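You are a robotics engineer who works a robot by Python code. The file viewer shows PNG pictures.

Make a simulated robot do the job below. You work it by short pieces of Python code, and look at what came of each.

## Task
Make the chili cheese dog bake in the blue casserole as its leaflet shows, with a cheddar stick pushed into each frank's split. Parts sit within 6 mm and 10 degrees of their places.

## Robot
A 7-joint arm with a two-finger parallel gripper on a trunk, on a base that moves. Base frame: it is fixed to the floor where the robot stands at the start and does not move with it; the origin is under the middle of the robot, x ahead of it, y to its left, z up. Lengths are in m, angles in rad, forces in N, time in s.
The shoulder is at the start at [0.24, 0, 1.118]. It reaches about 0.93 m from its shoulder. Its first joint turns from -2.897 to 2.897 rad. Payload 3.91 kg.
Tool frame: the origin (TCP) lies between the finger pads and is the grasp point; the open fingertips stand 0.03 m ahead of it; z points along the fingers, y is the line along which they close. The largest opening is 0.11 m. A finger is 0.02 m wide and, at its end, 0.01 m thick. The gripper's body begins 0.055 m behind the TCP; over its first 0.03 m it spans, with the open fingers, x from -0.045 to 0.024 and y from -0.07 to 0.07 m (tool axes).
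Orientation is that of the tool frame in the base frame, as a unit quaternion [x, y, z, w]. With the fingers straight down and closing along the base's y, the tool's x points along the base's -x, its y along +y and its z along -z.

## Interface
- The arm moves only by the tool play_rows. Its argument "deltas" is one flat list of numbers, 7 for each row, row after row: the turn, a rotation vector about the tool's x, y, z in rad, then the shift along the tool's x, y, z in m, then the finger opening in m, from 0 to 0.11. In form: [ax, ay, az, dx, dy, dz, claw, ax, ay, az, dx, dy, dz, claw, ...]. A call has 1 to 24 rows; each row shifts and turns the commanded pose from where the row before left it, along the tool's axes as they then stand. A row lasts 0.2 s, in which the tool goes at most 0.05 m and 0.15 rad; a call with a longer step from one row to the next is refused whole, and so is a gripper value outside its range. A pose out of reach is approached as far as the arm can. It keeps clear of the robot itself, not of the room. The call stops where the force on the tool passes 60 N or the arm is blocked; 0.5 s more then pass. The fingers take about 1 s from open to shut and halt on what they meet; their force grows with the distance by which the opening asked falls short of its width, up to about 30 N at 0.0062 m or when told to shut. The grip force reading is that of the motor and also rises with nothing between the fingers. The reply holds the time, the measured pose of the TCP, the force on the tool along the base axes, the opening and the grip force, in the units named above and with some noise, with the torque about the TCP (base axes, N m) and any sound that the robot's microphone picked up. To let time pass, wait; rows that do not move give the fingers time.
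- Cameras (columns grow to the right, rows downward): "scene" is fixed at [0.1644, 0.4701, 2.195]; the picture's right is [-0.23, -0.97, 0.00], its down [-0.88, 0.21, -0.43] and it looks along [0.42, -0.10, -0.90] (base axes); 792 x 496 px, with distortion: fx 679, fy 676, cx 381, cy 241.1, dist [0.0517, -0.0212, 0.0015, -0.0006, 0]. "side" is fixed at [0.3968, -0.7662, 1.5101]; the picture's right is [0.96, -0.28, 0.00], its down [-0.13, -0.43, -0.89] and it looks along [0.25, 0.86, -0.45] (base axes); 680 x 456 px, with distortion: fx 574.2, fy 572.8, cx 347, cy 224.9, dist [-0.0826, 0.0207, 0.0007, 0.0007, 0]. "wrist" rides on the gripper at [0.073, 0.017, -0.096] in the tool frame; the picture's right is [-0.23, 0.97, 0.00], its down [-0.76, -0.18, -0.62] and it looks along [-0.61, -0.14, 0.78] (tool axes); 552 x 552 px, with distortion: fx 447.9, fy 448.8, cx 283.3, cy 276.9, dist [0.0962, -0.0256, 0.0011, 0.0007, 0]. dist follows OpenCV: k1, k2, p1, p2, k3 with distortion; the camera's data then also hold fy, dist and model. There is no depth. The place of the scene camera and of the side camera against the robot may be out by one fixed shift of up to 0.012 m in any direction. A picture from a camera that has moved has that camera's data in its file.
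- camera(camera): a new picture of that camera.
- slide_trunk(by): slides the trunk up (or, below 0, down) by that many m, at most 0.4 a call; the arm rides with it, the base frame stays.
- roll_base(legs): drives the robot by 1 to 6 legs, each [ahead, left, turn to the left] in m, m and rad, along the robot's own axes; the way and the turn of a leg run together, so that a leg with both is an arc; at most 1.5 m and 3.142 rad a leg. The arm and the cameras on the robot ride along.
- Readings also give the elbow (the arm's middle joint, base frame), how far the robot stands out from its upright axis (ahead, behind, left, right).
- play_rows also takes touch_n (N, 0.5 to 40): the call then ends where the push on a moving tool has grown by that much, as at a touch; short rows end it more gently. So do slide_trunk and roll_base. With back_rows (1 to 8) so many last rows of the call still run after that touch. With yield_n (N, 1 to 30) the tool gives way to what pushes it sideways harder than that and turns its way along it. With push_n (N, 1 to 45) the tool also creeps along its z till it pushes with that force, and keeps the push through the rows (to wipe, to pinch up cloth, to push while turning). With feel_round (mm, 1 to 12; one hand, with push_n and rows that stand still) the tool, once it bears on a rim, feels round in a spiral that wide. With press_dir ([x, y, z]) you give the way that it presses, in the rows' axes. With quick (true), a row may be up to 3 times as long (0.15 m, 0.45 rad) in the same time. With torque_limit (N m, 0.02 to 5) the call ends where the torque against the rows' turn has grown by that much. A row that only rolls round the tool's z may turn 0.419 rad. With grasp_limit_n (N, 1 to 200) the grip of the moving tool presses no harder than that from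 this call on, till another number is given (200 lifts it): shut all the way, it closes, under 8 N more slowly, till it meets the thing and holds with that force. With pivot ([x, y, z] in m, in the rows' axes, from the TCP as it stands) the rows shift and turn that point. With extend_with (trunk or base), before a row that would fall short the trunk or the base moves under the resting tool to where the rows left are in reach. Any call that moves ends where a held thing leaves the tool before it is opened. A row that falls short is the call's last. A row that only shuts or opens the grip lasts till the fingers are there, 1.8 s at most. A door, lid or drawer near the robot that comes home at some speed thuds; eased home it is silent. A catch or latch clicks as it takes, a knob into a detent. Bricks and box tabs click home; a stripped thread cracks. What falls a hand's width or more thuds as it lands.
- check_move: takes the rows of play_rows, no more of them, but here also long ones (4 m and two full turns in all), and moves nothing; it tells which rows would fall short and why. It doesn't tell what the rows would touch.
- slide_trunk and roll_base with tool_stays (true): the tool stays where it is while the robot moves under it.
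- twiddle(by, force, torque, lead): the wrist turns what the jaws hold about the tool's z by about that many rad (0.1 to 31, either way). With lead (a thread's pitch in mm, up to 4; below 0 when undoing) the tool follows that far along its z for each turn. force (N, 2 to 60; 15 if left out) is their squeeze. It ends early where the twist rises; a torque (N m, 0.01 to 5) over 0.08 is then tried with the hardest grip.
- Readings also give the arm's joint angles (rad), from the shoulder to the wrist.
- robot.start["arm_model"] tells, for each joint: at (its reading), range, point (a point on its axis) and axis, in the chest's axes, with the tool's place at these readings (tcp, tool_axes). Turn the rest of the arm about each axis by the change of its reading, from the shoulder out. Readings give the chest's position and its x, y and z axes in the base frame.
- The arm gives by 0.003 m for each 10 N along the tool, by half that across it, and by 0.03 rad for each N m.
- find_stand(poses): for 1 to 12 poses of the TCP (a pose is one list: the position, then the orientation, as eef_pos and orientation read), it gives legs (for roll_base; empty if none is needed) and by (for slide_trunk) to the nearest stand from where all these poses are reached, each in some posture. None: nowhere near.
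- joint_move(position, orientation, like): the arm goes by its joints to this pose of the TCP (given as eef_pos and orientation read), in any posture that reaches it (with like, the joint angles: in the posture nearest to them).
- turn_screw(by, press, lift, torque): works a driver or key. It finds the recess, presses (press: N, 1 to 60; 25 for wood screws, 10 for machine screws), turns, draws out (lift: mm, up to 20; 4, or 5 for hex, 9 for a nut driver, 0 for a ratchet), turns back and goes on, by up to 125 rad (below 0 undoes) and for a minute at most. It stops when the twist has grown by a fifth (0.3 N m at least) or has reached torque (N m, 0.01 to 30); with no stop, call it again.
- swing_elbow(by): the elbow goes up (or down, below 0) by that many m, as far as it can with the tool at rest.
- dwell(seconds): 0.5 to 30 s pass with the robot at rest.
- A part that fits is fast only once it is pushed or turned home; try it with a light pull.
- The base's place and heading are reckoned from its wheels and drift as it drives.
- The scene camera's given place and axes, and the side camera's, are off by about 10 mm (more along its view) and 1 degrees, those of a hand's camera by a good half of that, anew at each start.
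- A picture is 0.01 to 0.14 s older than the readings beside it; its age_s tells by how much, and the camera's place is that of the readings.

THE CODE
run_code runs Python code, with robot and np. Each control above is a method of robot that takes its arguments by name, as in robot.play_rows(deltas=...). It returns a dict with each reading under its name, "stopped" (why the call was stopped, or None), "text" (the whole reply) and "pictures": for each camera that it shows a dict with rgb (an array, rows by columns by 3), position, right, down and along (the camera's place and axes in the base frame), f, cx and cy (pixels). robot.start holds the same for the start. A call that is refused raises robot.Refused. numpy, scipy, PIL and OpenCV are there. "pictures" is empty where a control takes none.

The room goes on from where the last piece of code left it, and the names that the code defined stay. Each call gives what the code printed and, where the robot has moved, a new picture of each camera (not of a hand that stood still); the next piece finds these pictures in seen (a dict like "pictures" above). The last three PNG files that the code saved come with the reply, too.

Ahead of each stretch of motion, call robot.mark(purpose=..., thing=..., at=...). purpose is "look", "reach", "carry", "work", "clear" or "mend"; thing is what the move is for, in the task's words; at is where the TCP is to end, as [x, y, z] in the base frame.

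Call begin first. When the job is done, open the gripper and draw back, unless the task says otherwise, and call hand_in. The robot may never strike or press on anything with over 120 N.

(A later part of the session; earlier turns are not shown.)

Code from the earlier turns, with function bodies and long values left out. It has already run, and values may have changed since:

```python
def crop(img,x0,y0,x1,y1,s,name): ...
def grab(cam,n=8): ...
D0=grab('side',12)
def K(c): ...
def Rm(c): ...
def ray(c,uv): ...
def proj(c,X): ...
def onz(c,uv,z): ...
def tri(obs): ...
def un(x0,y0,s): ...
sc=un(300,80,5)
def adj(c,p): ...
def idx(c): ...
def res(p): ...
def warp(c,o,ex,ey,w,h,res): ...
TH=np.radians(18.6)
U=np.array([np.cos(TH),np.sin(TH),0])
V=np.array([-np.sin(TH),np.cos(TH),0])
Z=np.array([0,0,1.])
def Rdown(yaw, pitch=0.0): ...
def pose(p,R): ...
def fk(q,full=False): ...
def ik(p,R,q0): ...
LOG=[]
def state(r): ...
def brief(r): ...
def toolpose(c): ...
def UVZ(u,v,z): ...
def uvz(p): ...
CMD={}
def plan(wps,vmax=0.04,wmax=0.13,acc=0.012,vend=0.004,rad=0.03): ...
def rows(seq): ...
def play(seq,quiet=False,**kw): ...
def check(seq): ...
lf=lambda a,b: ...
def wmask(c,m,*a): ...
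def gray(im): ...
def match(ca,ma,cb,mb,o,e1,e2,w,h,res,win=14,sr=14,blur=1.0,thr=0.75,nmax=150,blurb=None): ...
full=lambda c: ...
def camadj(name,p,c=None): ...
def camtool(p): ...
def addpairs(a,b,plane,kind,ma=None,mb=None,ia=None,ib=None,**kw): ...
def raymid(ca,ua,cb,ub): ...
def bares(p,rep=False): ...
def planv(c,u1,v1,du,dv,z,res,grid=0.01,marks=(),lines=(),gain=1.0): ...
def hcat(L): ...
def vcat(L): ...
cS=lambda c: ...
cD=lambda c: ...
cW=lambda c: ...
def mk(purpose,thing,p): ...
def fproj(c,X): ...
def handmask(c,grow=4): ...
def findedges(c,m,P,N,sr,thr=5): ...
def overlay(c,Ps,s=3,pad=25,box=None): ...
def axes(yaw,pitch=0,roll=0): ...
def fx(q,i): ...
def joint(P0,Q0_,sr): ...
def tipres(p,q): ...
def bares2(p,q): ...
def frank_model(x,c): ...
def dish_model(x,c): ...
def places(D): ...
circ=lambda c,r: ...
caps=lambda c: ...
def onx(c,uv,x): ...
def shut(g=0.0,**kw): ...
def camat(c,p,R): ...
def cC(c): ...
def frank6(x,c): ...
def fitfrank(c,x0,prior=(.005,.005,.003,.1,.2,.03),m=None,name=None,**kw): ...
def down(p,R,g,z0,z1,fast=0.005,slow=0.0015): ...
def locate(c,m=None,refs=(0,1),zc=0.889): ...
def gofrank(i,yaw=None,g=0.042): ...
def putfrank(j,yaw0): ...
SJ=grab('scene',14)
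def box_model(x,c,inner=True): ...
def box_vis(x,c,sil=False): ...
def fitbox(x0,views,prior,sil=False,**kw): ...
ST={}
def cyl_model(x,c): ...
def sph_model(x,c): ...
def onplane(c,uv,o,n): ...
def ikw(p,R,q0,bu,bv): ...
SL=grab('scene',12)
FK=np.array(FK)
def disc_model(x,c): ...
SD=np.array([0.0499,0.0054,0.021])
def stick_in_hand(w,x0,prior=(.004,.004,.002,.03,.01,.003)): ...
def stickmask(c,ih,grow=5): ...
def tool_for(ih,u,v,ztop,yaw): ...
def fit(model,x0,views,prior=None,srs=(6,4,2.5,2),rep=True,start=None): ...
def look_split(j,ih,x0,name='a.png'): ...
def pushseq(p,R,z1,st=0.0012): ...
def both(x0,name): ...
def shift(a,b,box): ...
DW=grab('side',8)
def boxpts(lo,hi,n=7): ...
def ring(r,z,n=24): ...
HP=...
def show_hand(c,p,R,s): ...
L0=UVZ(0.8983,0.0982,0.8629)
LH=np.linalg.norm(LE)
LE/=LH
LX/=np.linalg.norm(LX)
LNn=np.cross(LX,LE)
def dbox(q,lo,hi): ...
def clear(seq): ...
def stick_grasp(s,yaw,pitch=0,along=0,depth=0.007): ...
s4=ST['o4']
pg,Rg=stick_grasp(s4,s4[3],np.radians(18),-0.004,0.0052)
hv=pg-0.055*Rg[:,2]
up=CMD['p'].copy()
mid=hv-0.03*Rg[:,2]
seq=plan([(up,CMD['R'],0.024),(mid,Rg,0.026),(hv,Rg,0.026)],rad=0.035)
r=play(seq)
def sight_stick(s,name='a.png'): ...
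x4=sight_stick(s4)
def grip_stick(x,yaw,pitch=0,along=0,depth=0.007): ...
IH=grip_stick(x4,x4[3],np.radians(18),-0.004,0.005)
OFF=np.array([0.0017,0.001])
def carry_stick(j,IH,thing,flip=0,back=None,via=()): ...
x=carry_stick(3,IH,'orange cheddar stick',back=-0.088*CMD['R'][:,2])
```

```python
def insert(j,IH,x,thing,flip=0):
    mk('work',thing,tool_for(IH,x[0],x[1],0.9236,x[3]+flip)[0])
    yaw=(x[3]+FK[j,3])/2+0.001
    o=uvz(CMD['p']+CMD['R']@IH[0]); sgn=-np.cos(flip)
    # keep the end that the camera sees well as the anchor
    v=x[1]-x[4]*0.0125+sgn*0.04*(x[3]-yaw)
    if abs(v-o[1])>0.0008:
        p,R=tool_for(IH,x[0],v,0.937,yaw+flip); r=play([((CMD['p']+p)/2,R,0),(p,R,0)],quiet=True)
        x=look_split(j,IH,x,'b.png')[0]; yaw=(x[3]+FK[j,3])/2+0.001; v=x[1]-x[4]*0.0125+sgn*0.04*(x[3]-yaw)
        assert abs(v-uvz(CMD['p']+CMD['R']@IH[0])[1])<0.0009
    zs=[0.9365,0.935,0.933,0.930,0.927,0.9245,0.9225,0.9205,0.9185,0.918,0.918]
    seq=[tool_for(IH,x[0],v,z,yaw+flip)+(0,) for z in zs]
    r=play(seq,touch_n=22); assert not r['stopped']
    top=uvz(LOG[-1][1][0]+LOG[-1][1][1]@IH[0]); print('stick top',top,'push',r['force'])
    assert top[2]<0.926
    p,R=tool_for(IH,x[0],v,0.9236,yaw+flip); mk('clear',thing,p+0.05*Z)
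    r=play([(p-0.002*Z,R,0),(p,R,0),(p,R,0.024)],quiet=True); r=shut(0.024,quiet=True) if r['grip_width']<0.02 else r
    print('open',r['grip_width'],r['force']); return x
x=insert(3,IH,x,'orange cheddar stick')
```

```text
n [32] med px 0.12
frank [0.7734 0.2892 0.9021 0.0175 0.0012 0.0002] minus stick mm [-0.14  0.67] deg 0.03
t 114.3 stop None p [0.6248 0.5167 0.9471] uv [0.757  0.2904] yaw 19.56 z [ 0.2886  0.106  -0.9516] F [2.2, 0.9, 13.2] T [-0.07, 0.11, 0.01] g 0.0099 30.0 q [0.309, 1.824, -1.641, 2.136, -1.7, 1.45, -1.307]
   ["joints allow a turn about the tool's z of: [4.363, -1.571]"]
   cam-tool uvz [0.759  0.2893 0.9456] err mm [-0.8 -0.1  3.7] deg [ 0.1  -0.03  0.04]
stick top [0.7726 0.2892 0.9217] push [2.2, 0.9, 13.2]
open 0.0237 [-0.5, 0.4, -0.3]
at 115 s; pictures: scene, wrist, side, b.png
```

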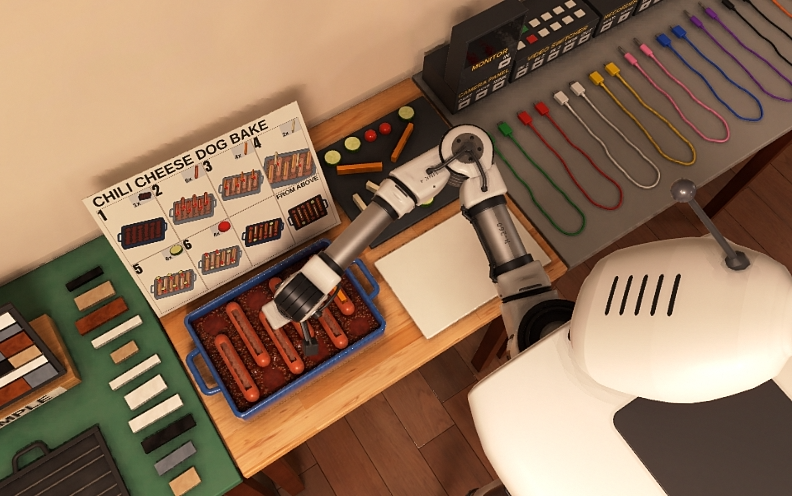

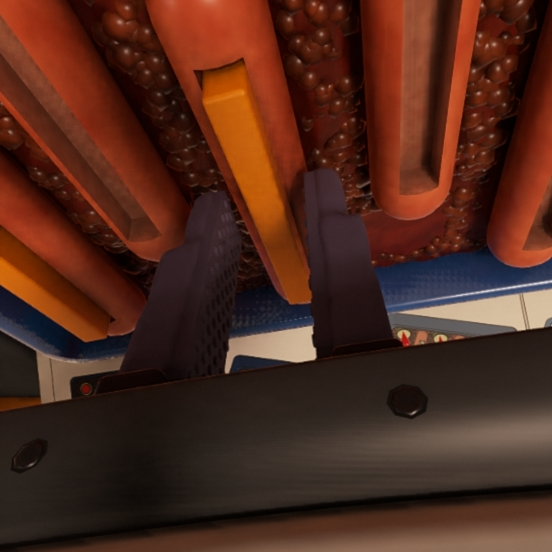

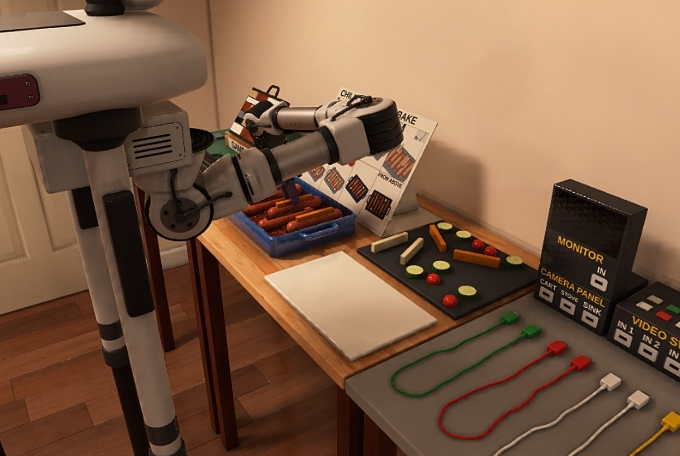

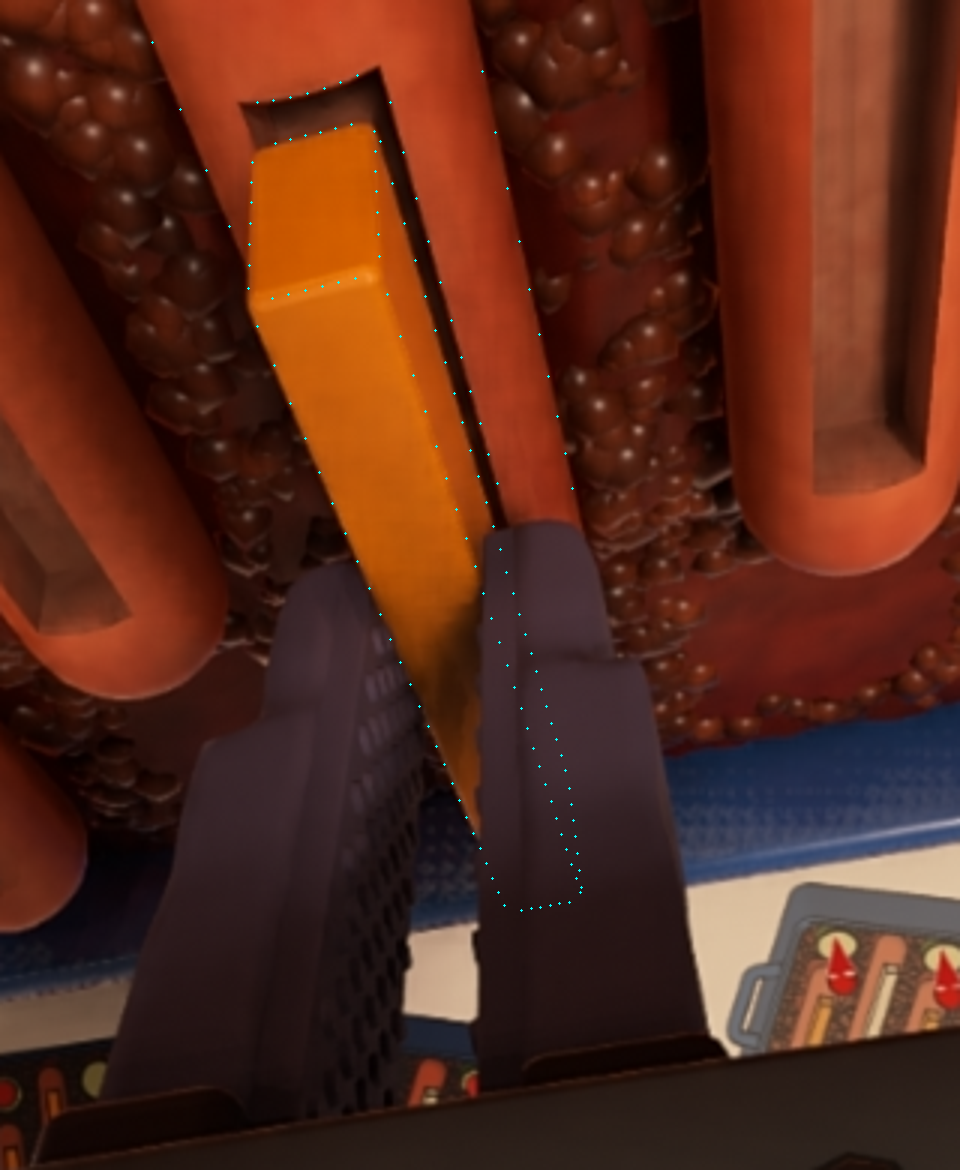

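```python
def reach_stick(s,yaw,thing,pitch=0,along=0,depth=0.007,via=(),side=None,h=0.05):
    pg,Rg=stick_grasp(s,yaw,pitch,along,depth); hv=pg-h*Rg[:,2]; mk('reach',thing,pg)
    up=CMD['p'].copy(); up[2]=0.995; mid=hv+0.025*Z+(0 if side is None else side)
    seq=plan([(up,CMD['R'],0.024)]+list(via)+[(mid,Rg,0.026),(hv,Rg,0.026)],rad=0.035); cl=clear(seq+[(pg,Rg)]); print(len(seq),cl); assert min(v[0] for v in cl.values())>0.012
    r=play(seq+[seq[-1]]); assert not r['stopped']
    return sight_stick(np.r_[s[:3],yaw],'c.png')
def carry_stick(j,IH,thing,flip=0,back=None,via=()):
    ph,Rh=tool_for(IH,*(FK[j,:2]+OFF),0.9385,FK[j,3]+flip); mk('carry',thing,ph-0.014*Z)
    up=CMD['p']+(Z*0.082 if back is None else back); hv=ph.copy(); hv[2]=0.997
    seq=plan([(up,CMD['R'],0)]+list(via)+[(hv,Rh,0),(ph,Rh,0)],rad=0.035); cl=clear(seq); print(len(seq),cl); assert min(v[0] for v in cl.values())>0.012
    r=play(seq+[seq[-1]]); assert not r['stopped']
    x0=FK[j].copy(); x0[:2]+=OFF; x0[2]=0.9014
    return look_split(j,IH,x0)[0]
OFF=np.array([0.0017,0.0])
xs=reach_stick(ST['o2'],ST['o2'][3],'orange cheddar stick')
assert np.abs(xs[:2]-ST['o2'][:2]).max()<0.005
IH=grip_stick(xs,xs[3])
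x=carry_stick(2,IH,'orange cheddar stick')
```

```text
18 {'monitor': (0.089, 'body'), 'leaflet': (0.043, 'body'), 'wall': (0.073, 'body')}
t 119.4 stop None p [0.9757 0.2018 0.964 ] uv [ 0.9891 -0.1199] yaw -38.28 z [ 0.0006 -0.0044 -1.    ] F [0.0, -0.3, 0.1] T [0.04, 0.01, -0.01] g 0.0251 0.0 q [0.885, 1.712, -1.607, 1.342, -1.428, 1.571, -1.695]
   ["joints allow a turn about the tool's z of: [4.712, -1.222]"]
   cam-tool uvz [ 0.9909 -0.1199  0.9643] err mm [-0.8  0.7  1. ] deg [-0.28  0.19  0.19]
n [80] med px 0.19
stick [ 0.9918 -0.1201  0.8895 -1.0023] minus model [-0.   0.6 -0.8] -0.37
grip 0.0098 29.8 [-0.1, -0.3, 0.1]
n [66] med px 0.42
in hand [-0.0008 -0.0007  0.0229] [ 0.9916 -0.1212  0.8897 -1.0005  0.0006  0.0002]
21 {'monitor': (0.09, 'body'), 'leaflet': (0.039, 'body'), 'wall': (0.073, 'body')}
t 126.4 stop None p [0.5753 0.5512 0.9611] uv [0.7211 0.3389] yaw 18.89 z [-0.0036 -0.0026 -1.    ] F [0.0, 0.0, -0.7] T [0.04, 0.0, -0.02] g 0.0098 30.1 q [0.183, 1.765, -1.573, 1.937, -1.384, 1.501, -1.401]
   ["joints allow a turn about the tool's z of: [4.538, -1.571]"]
   cam-tool uvz [0.7227 0.3369 0.9593] err mm [-2.  -0.7 -2.1] deg [-0.1   0.34  0.08]
n [30] med px 0.15
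frank [0.7251 0.3384 0.9017 0.0065 0.0067 0.0001] minus stick mm [-0.46  1.44] deg 0.14
at 126 s; pictures: scene, wrist, side, c.png, a.png
```

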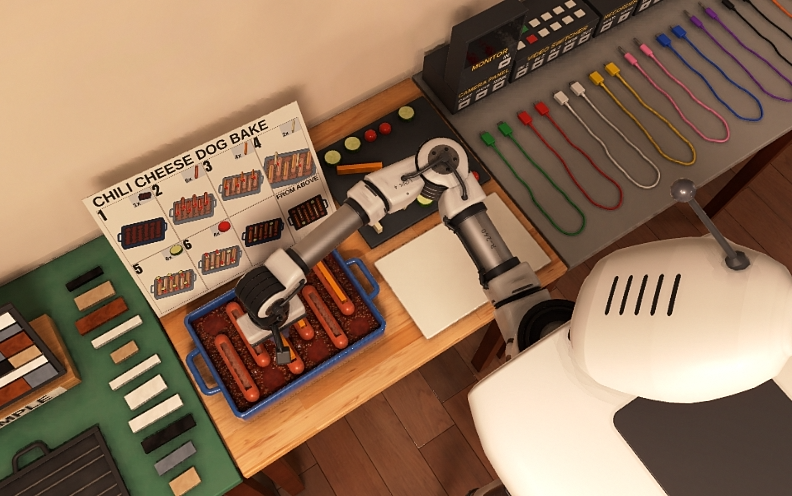

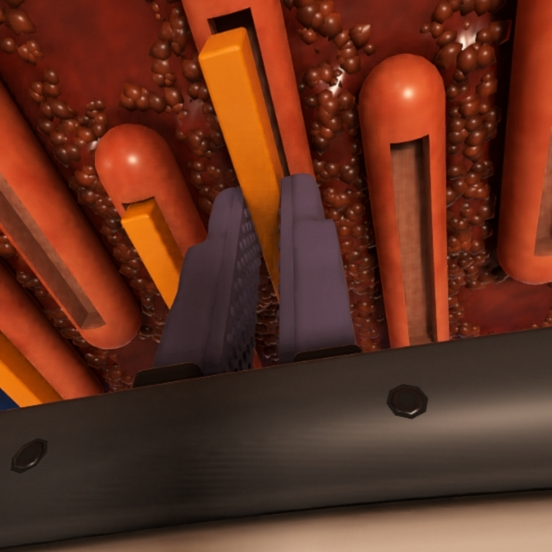

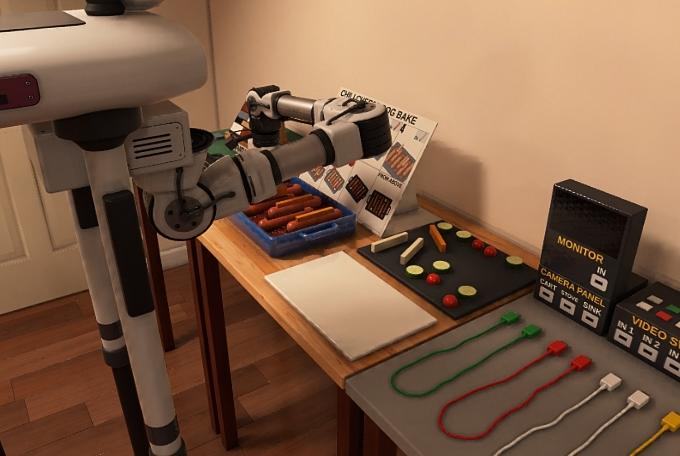

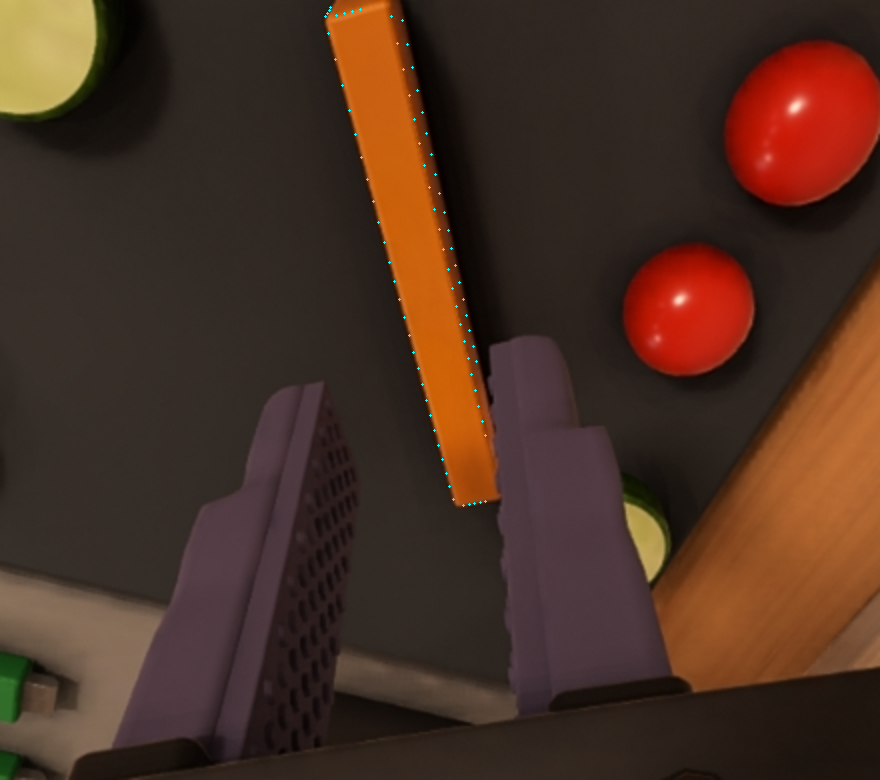

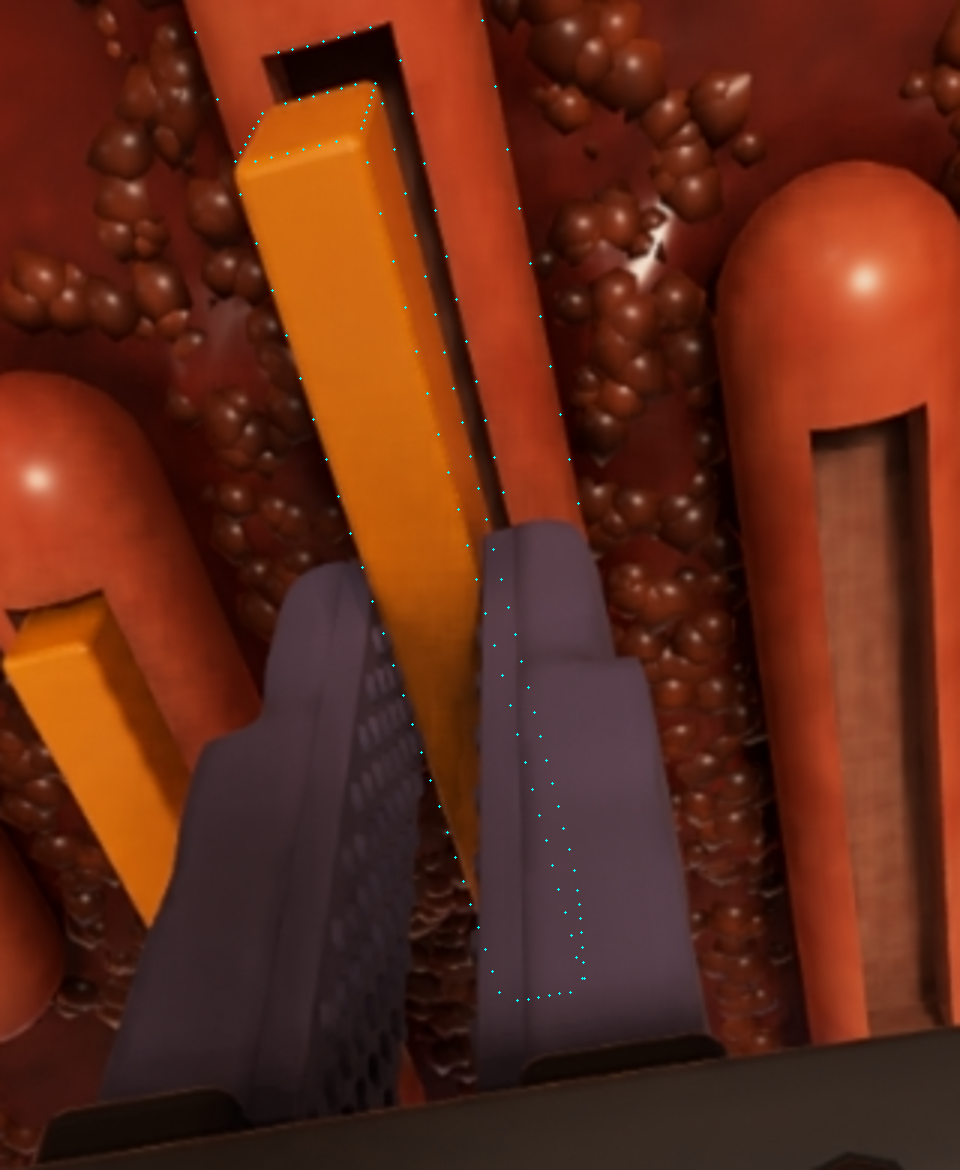

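```python
def refit_hand(IH,w=None):
    w=w or grab('wrist',5); c=cC(w); m=handmask(w); p0=IH[0].copy(); p0[1]=-0.0002
    o=uvz(CMD['p']+CMD['R']@p0); A=CMD['R']@IH[1]; ys=np.arctan2(A[:,0]@V,A[:,0]@U); x0=np.r_[o,ys,0,0,SD]; vis=box_vis(x0,c); a=uvz(A[:,0])
    def mod(y,c):
        P,T=box_model(np.r_[o+a*y[0]+np.array([-a[1],a[0],0])*y[2]+[0,0,y[1]],ys+y[3],0,0,SD],c); return P[vis],T[vis]
    y=fit(mod,np.zeros(4),[(c,m)],prior=[.002,.001,.0001,.001],srs=(7,5,3,2),rep=False)
    p=p0+IH[1][:,0]*y[0]+IH[1][:,2]*y[1]; print('in hand',p,'fit',y); return p,IH[1]
IH=refit_hand(IH); x=look_split(2,IH,x)[0]
x=insert(2,IH,x,'orange cheddar stick')
s1=ST['o1']; y1=s1[3]-np.pi
for pt in (0,-0.1,-0.15):
    pg,Rg=stick_grasp(s1,y1,pt,0.004,0.006); print(pt,clear([(pg,Rg)]),clear([(pg-0.05*Rg[:,2],Rg)]),clear([(pg+0.08*Z,Rg)]))
```

```text
in hand [-0.0007 -0.0002  0.0214] fit [-0.0001  0.0014 -0.0001  0.0005]
n [31] med px 0.1
frank [0.7251 0.3384 0.9019 0.0053 0.0111 0.0002] minus stick mm [-0.38  0.99] deg 0.08
n [24] med px 0.06
frank [0.7257 0.3389 0.9021 0.009  0.0135 0.0003] minus stick mm [0.66 0.61] deg 0.19
t 129.5 stop None p [0.5763 0.5534 0.9446] uv [0.7227 0.3407] yaw 19.0 z [ 0.  0. -1.] F [0.7, -0.8, 10.9] T [-0.06, 0.0, 0.03] g 0.0098 30.2 q [0.176, 1.745, -1.604, 1.939, -1.419, 1.478, -1.396]
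   ["joints allow a turn about the tool's z of: [4.538, -1.571]"]
   cam-tool uvz [0.7228 0.3392 0.9443] err mm [-2.2  0.4  4.9] deg [ 0.13 -0.03 -0.06]
stick top [0.7235 0.3391 0.9229] push [0.7, -0.8, 10.9]
open 0.024 [0.2, 0.0, 0.2]
0 {'monitor': (0.199, 'body'), 'leaflet': (0.025, 'cam'), 'wall': (0.078, 'cam')} {'monitor': (0.199, 'body'), 'leaflet': (0.012, 'cam'), 'wall': (0.078, 'cam')} {'monitor': (0.199, 'body'), 'leaflet': (0.012, 'cam'), 'wall': (0.078, 'cam')}
-0.1 {'monitor': (0.187, 'wrist'), 'leaflet': (0.029, 'cam'), 'wall': (0.084, 'cam')} {'monitor': (0.183, 'body'), 'leaflet': (0.028, 'cam'), 'wall': (0.086, 'cam')} {'monitor': (0.188, 'body'), 'leaflet': (0.024, 'cam'), 'wall': (0.084, 'cam')}
-0.15 {'monitor': (0.178, 'wrist'), 'leaflet': (0.035, 'cam'), 'wall': (0.087, 'cam')} {'monitor': (0.176, 'body'), 'leaflet': (0.036, 'cam'), 'wall': (0.09, 'cam')} {'monitor': (0.182, 'body'), 'leaflet': (0.03, 'cam'), 'wall': (0.087, 'cam')}
at 131 s; pictures: scene, wrist, side, a.png, b.png
```

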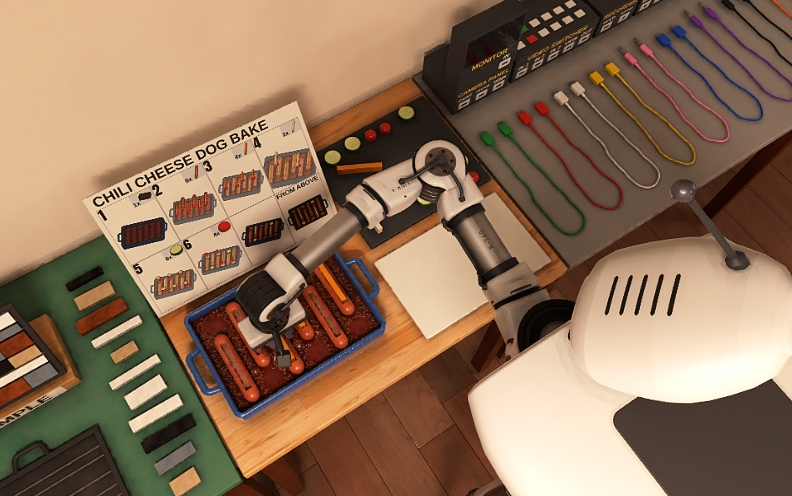

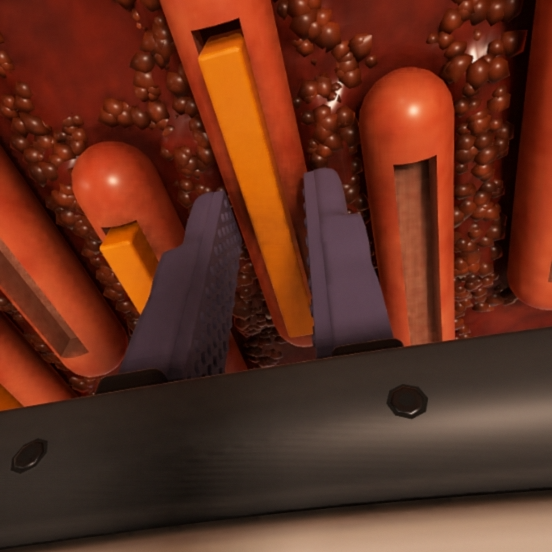

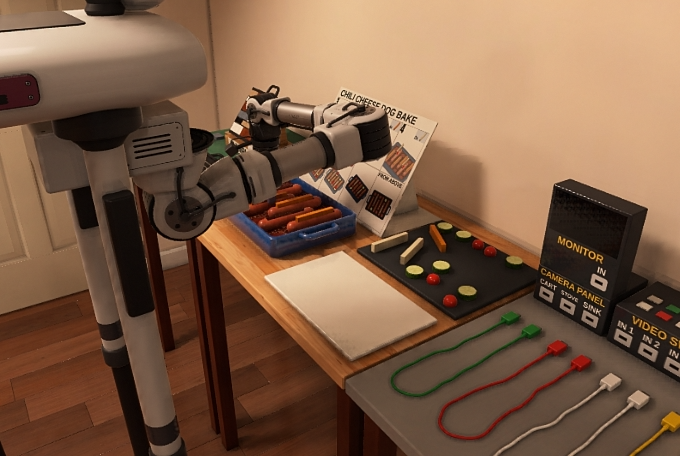

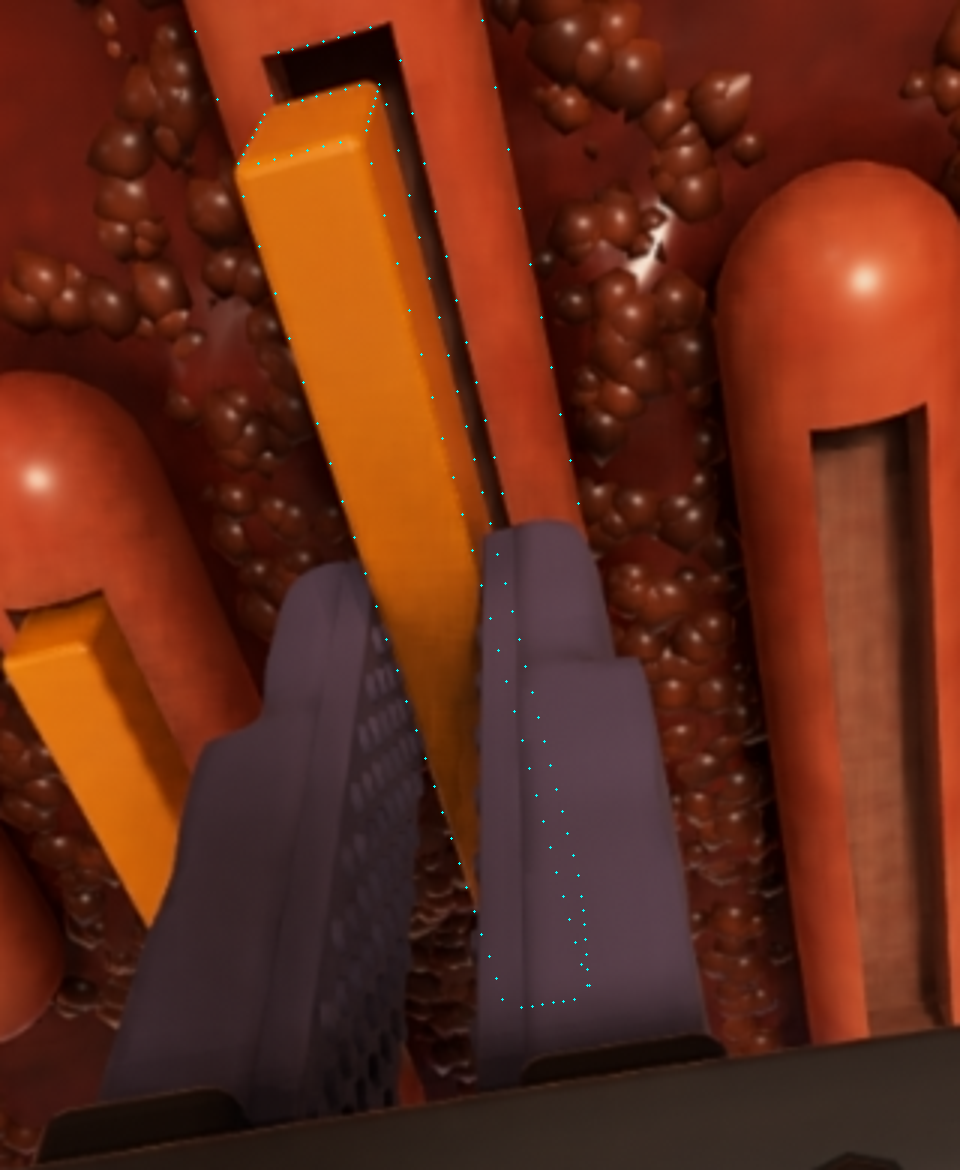

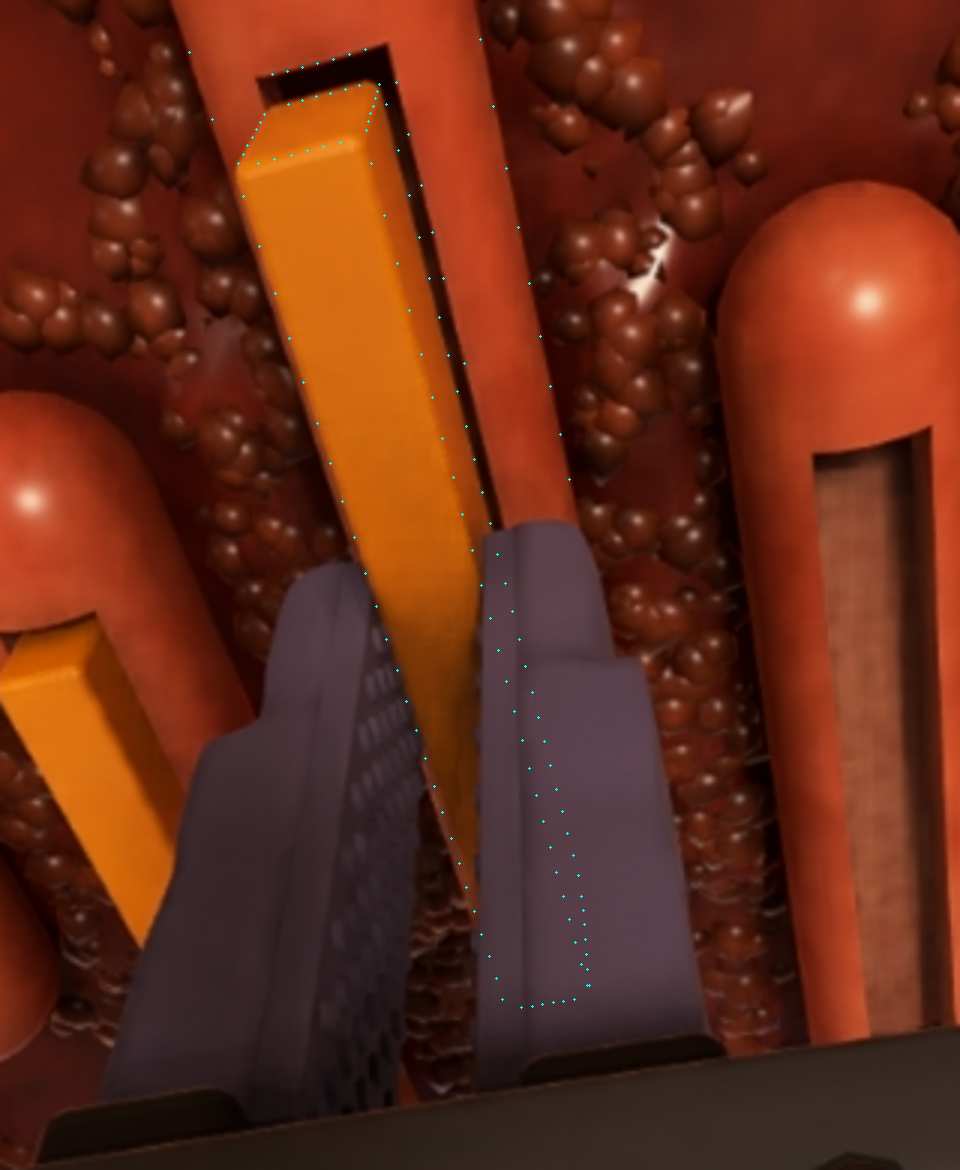

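```python
via=[(UVZ(0.83,0.04,0.995),Rdown(TH+y1*0.65,-0.08),0.026)]
xs=reach_stick(s1,y1,'orange cheddar stick',pitch=-0.13,along=0.003,depth=0.006,via=via,side=-0.02*V-0.015*U)
```

```text
22 {'monitor': (0.164, 'body'), 'leaflet': (0.032, 'cam'), 'wall': (0.085, 'cam')}
t 135.3 stop None p [0.9302 0.2985 0.9634] uv [ 0.9768 -0.0138] yaw -97.79 z [ 0.0199  0.126  -0.9918] F [-0.4, -0.7, 0.1] T [0.03, 0.0, 0.03] g 0.0247 0.0 q [0.841, 1.749, -1.628, 1.52, -1.339, 1.408, -0.447]
   ["joints allow a turn about the tool's z of: [3.665, -2.443]"]
   cam-tool uvz [ 0.9769 -0.0139  0.9636] err mm [-1.8  0.8  0. ] deg [-0.3  -0.08  0.09]
n [74] med px 0.17
stick [ 0.9846 -0.001   0.8903 -2.0309] minus model [-0.1  1.7  0. ] 0.1
at 135 s; pictures: scene, wrist, side, c.png
```

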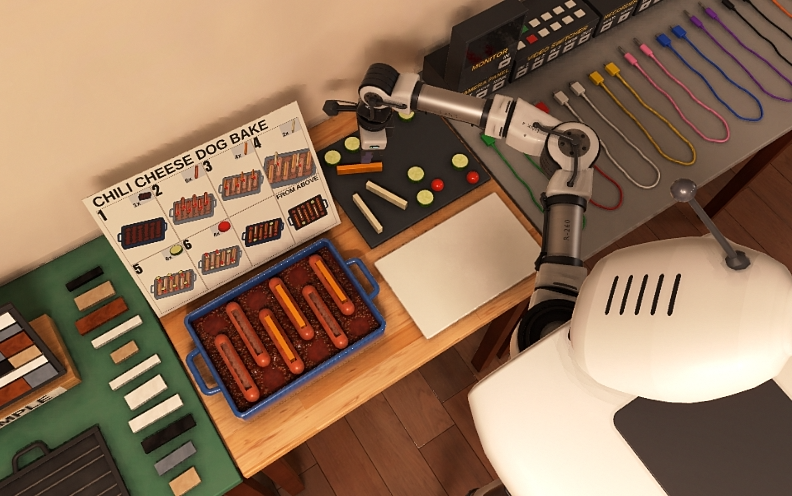

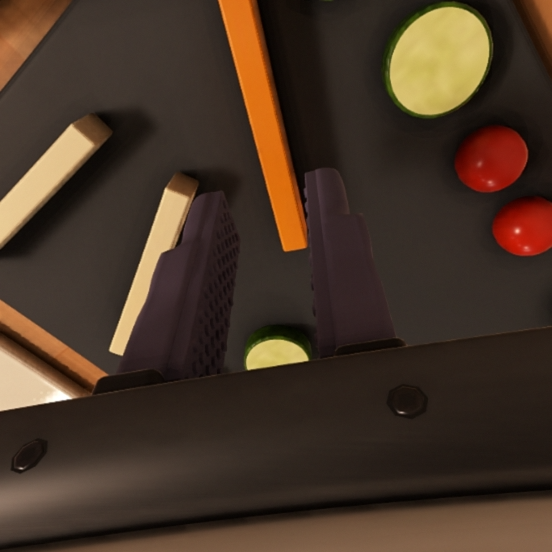

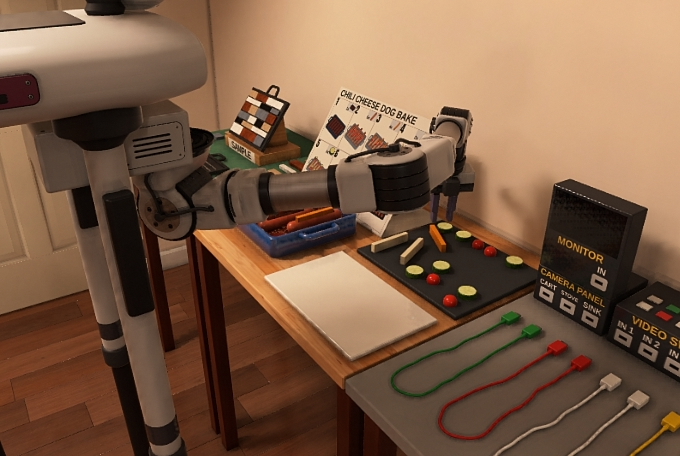

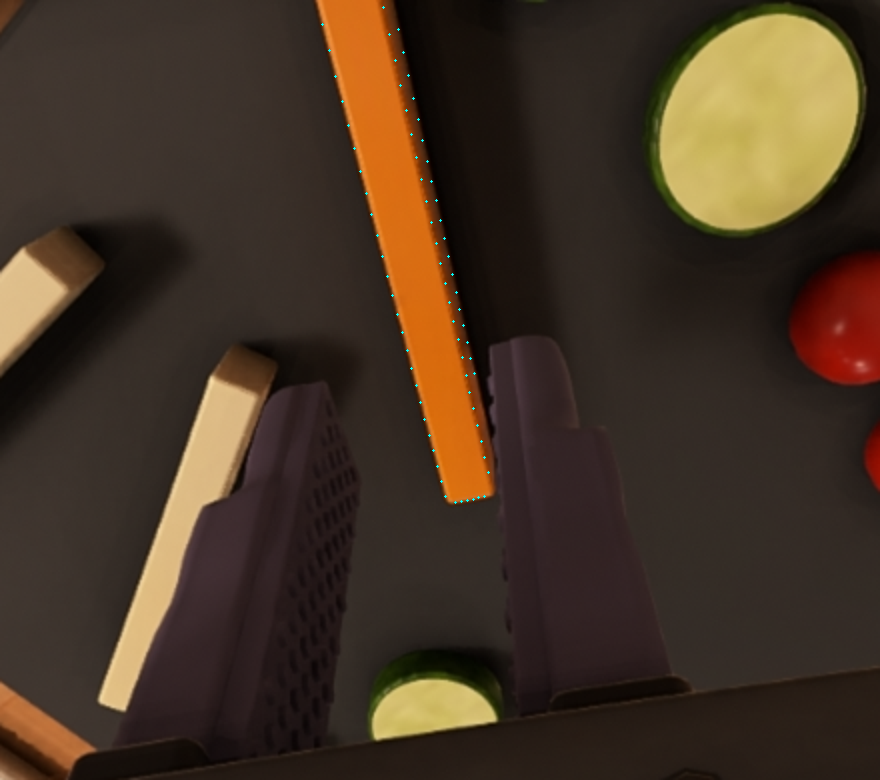

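```python
pg,Rg=stick_grasp(xs,xs[3],-0.13,-0.006,0.006); print(clear([(pg,Rg)]),clear([(pg-0.05*Rg[:,2],Rg)]))
IH=grip_stick(xs,xs[3],-0.13,-0.006,0.006); IH=refit_hand(IH)
via=[(UVZ(0.83,0.0,0.997),Rdown(TH-2.6,-0.13),0),(UVZ(0.76,0.2,0.997),Rdown(TH-2.95,-0.13),0)]
OFF=np.array([0.0012,0.001])
x=carry_stick(0,IH,'orange cheddar stick',flip=-np.pi,back=UVZ(-0.012,-0.018,0.075),via=via)
```

```text
{'monitor': (0.191, 'wrist'), 'leaflet': (0.024, 'cam'), 'wall': (0.081, 'cam')} {'monitor': (0.189, 'body'), 'leaflet': (0.023, 'cam'), 'wall': (0.084, 'cam')}
grip 0.01 30.0 [-0.1, -0.1, -0.1]
n [60] med px 0.3
in hand [-0.0056 -0.0004  0.0233] [ 0.9841 -0.0012  0.8903 -2.0297  0.0003 -0.0001]
in hand [-0.0055 -0.0002  0.0229] fit [-0.      0.0004 -0.0001  0.0005]
23 {'monitor': (0.179, 'body'), 'leaflet': (0.024, 'cam'), 'wall': (0.083, 'cam')}
t 142.7 stop None p [0.5484 0.6432 0.9621] uv [0.7249 0.4347] yaw -160.5 z [ 0.1238  0.0456 -0.9913] F [-0.4, 0.3, -0.8] T [-0.01, 0.01, -0.02] g 0.01 30.0 q [-0.098, 1.817, -1.662, 1.723, -1.468, 1.475, 1.792]
   ["joints allow a turn about the tool's z of: [1.222, -4.712]"]
   cam-tool uvz [0.7235 0.4332 0.9602] err mm [-3.5 -0.8 -1.7] deg [0.03 0.   0.2 ]
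n [31] med px 0.55
frank [ 0.7248  0.4348  0.9019  0.0096  0.0112 -0.0001] minus stick mm [0.33 0.67] deg -0.18
at 143 s; pictures: scene, wrist, side, a.png
```

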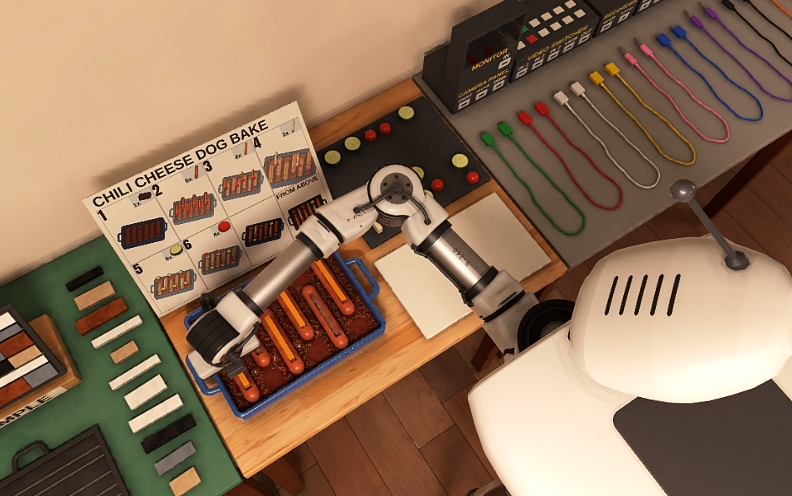

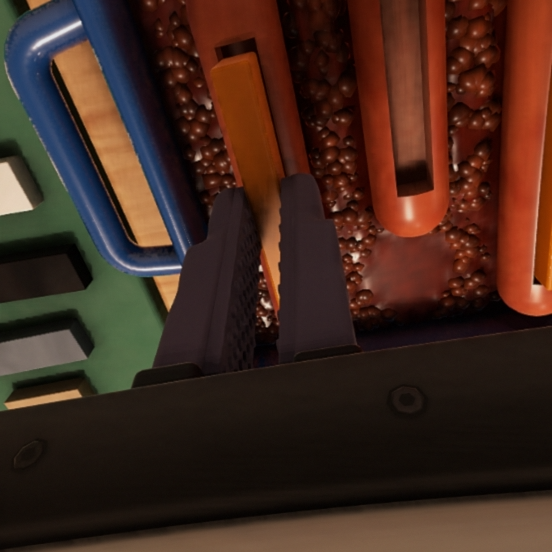

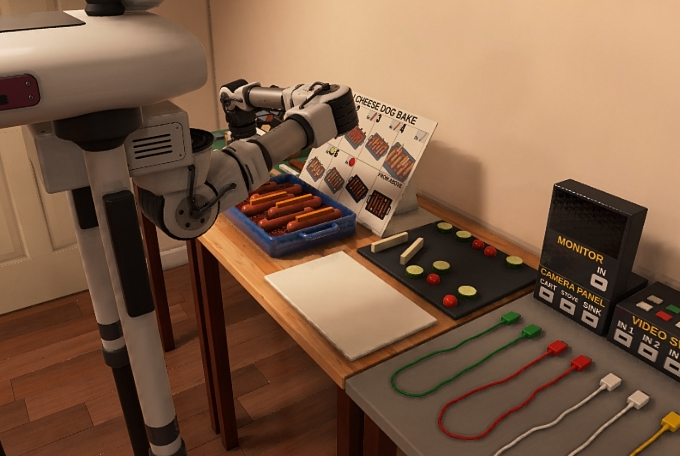

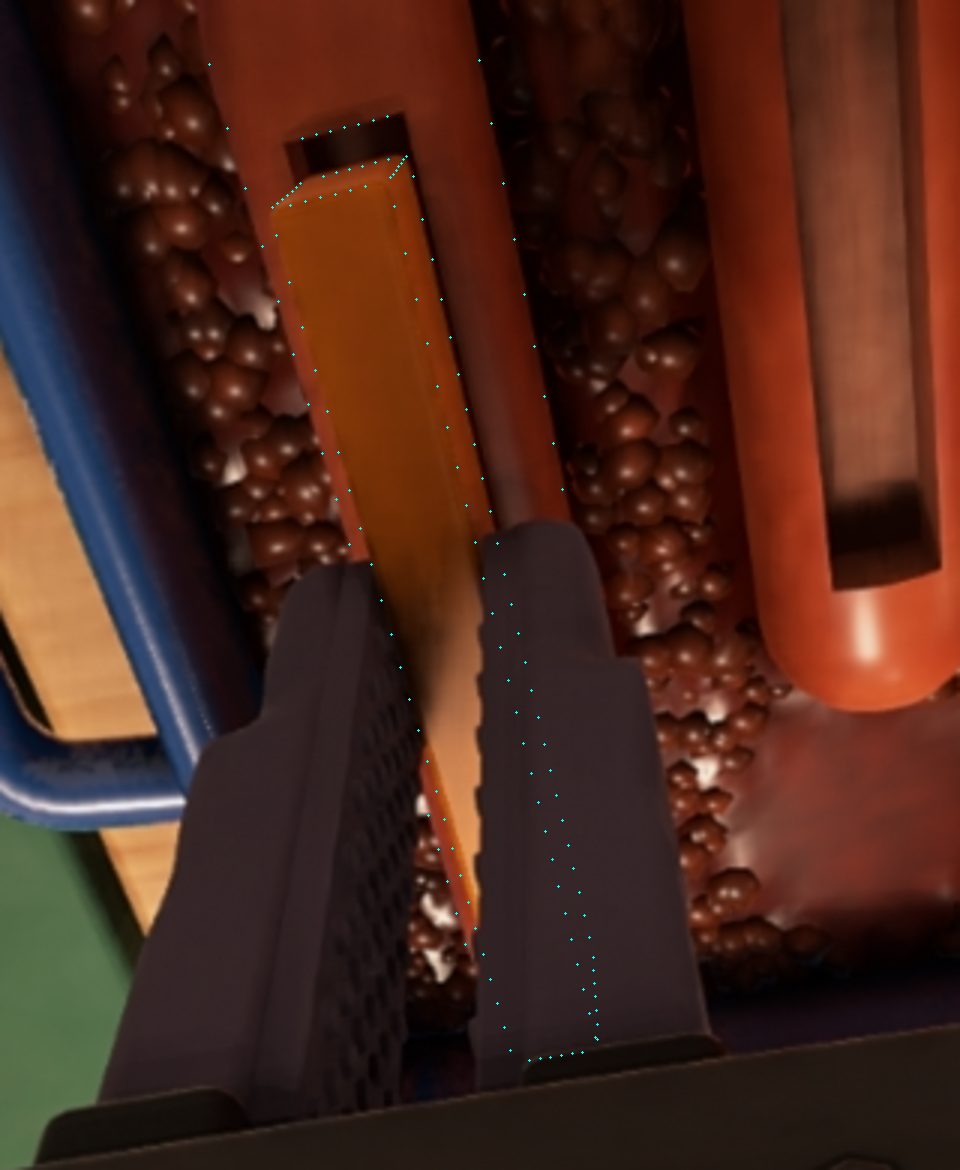

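```python
x=insert(0,IH,x,'orange cheddar stick',flip=-np.pi)
w=grab('wrist',3); crop(w['rgb'].clip(0,255),120,0,440,390,2,'a.png')
s=ST['w1']
via=[(UVZ(0.80,0.16,0.992),Rdown(TH-np.pi,-0.05),0.026)]
xs=reach_stick(s,s[3]-np.pi,'white cheddar stick',via=via,side=-0.01*U)
```

```text
t 145.1 stop None p [0.5463 0.6427 0.947 ] uv [0.7228 0.4349] yaw -160.5 z [ 0.1219  0.0453 -0.9915] F [2.8, -0.1, 12.9] T [-0.08, 0.15, -0.01] g 0.01 30.1 q [-0.103, 1.798, -1.682, 1.723, -1.487, 1.457, 1.798]
   ["joints allow a turn about the tool's z of: [1.222, -4.712]"]
   cam-tool uvz [0.7231 0.4343 0.9453] err mm [-4.1 -0.1  3.9] deg [0.09 0.13 0.14]
stick top [0.7206 0.4345 0.9219] push [2.8, -0.1, 12.9]
open 0.0237 [-0.2, -0.1, 0.2]
17 {'monitor': (0.273, 'body'), 'leaflet': (0.045, 'body'), 'wall': (0.159, 'cam')}
t 150.1 stop None p [0.8173 0.3208 0.9633] uv [0.8769 0.0434] yaw -160.3 z [ 0.0023 -0.0016 -1.    ] F [-0.6, -0.4, 1.7] T [-0.02, -0.02, 0.01] g 0.0258 0.1 q [0.873, 1.731, -1.557, 1.876, -1.414, 1.538, 0.981]
   ["joints allow a turn about the tool's z of: [2.094, -3.84]"]
   cam-tool uvz [0.8758 0.043  0.9631] err mm [-4.2  0.5 -0.2] deg [ 0.02 -0.02  0.04]
n [95] med px 0.19
stick [ 0.8811  0.044   0.8905 -3.1162] minus model [1.1 1.6 0.2] 0.33
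at 150 s; pictures: scene, wrist, side, a.png, c.png
```

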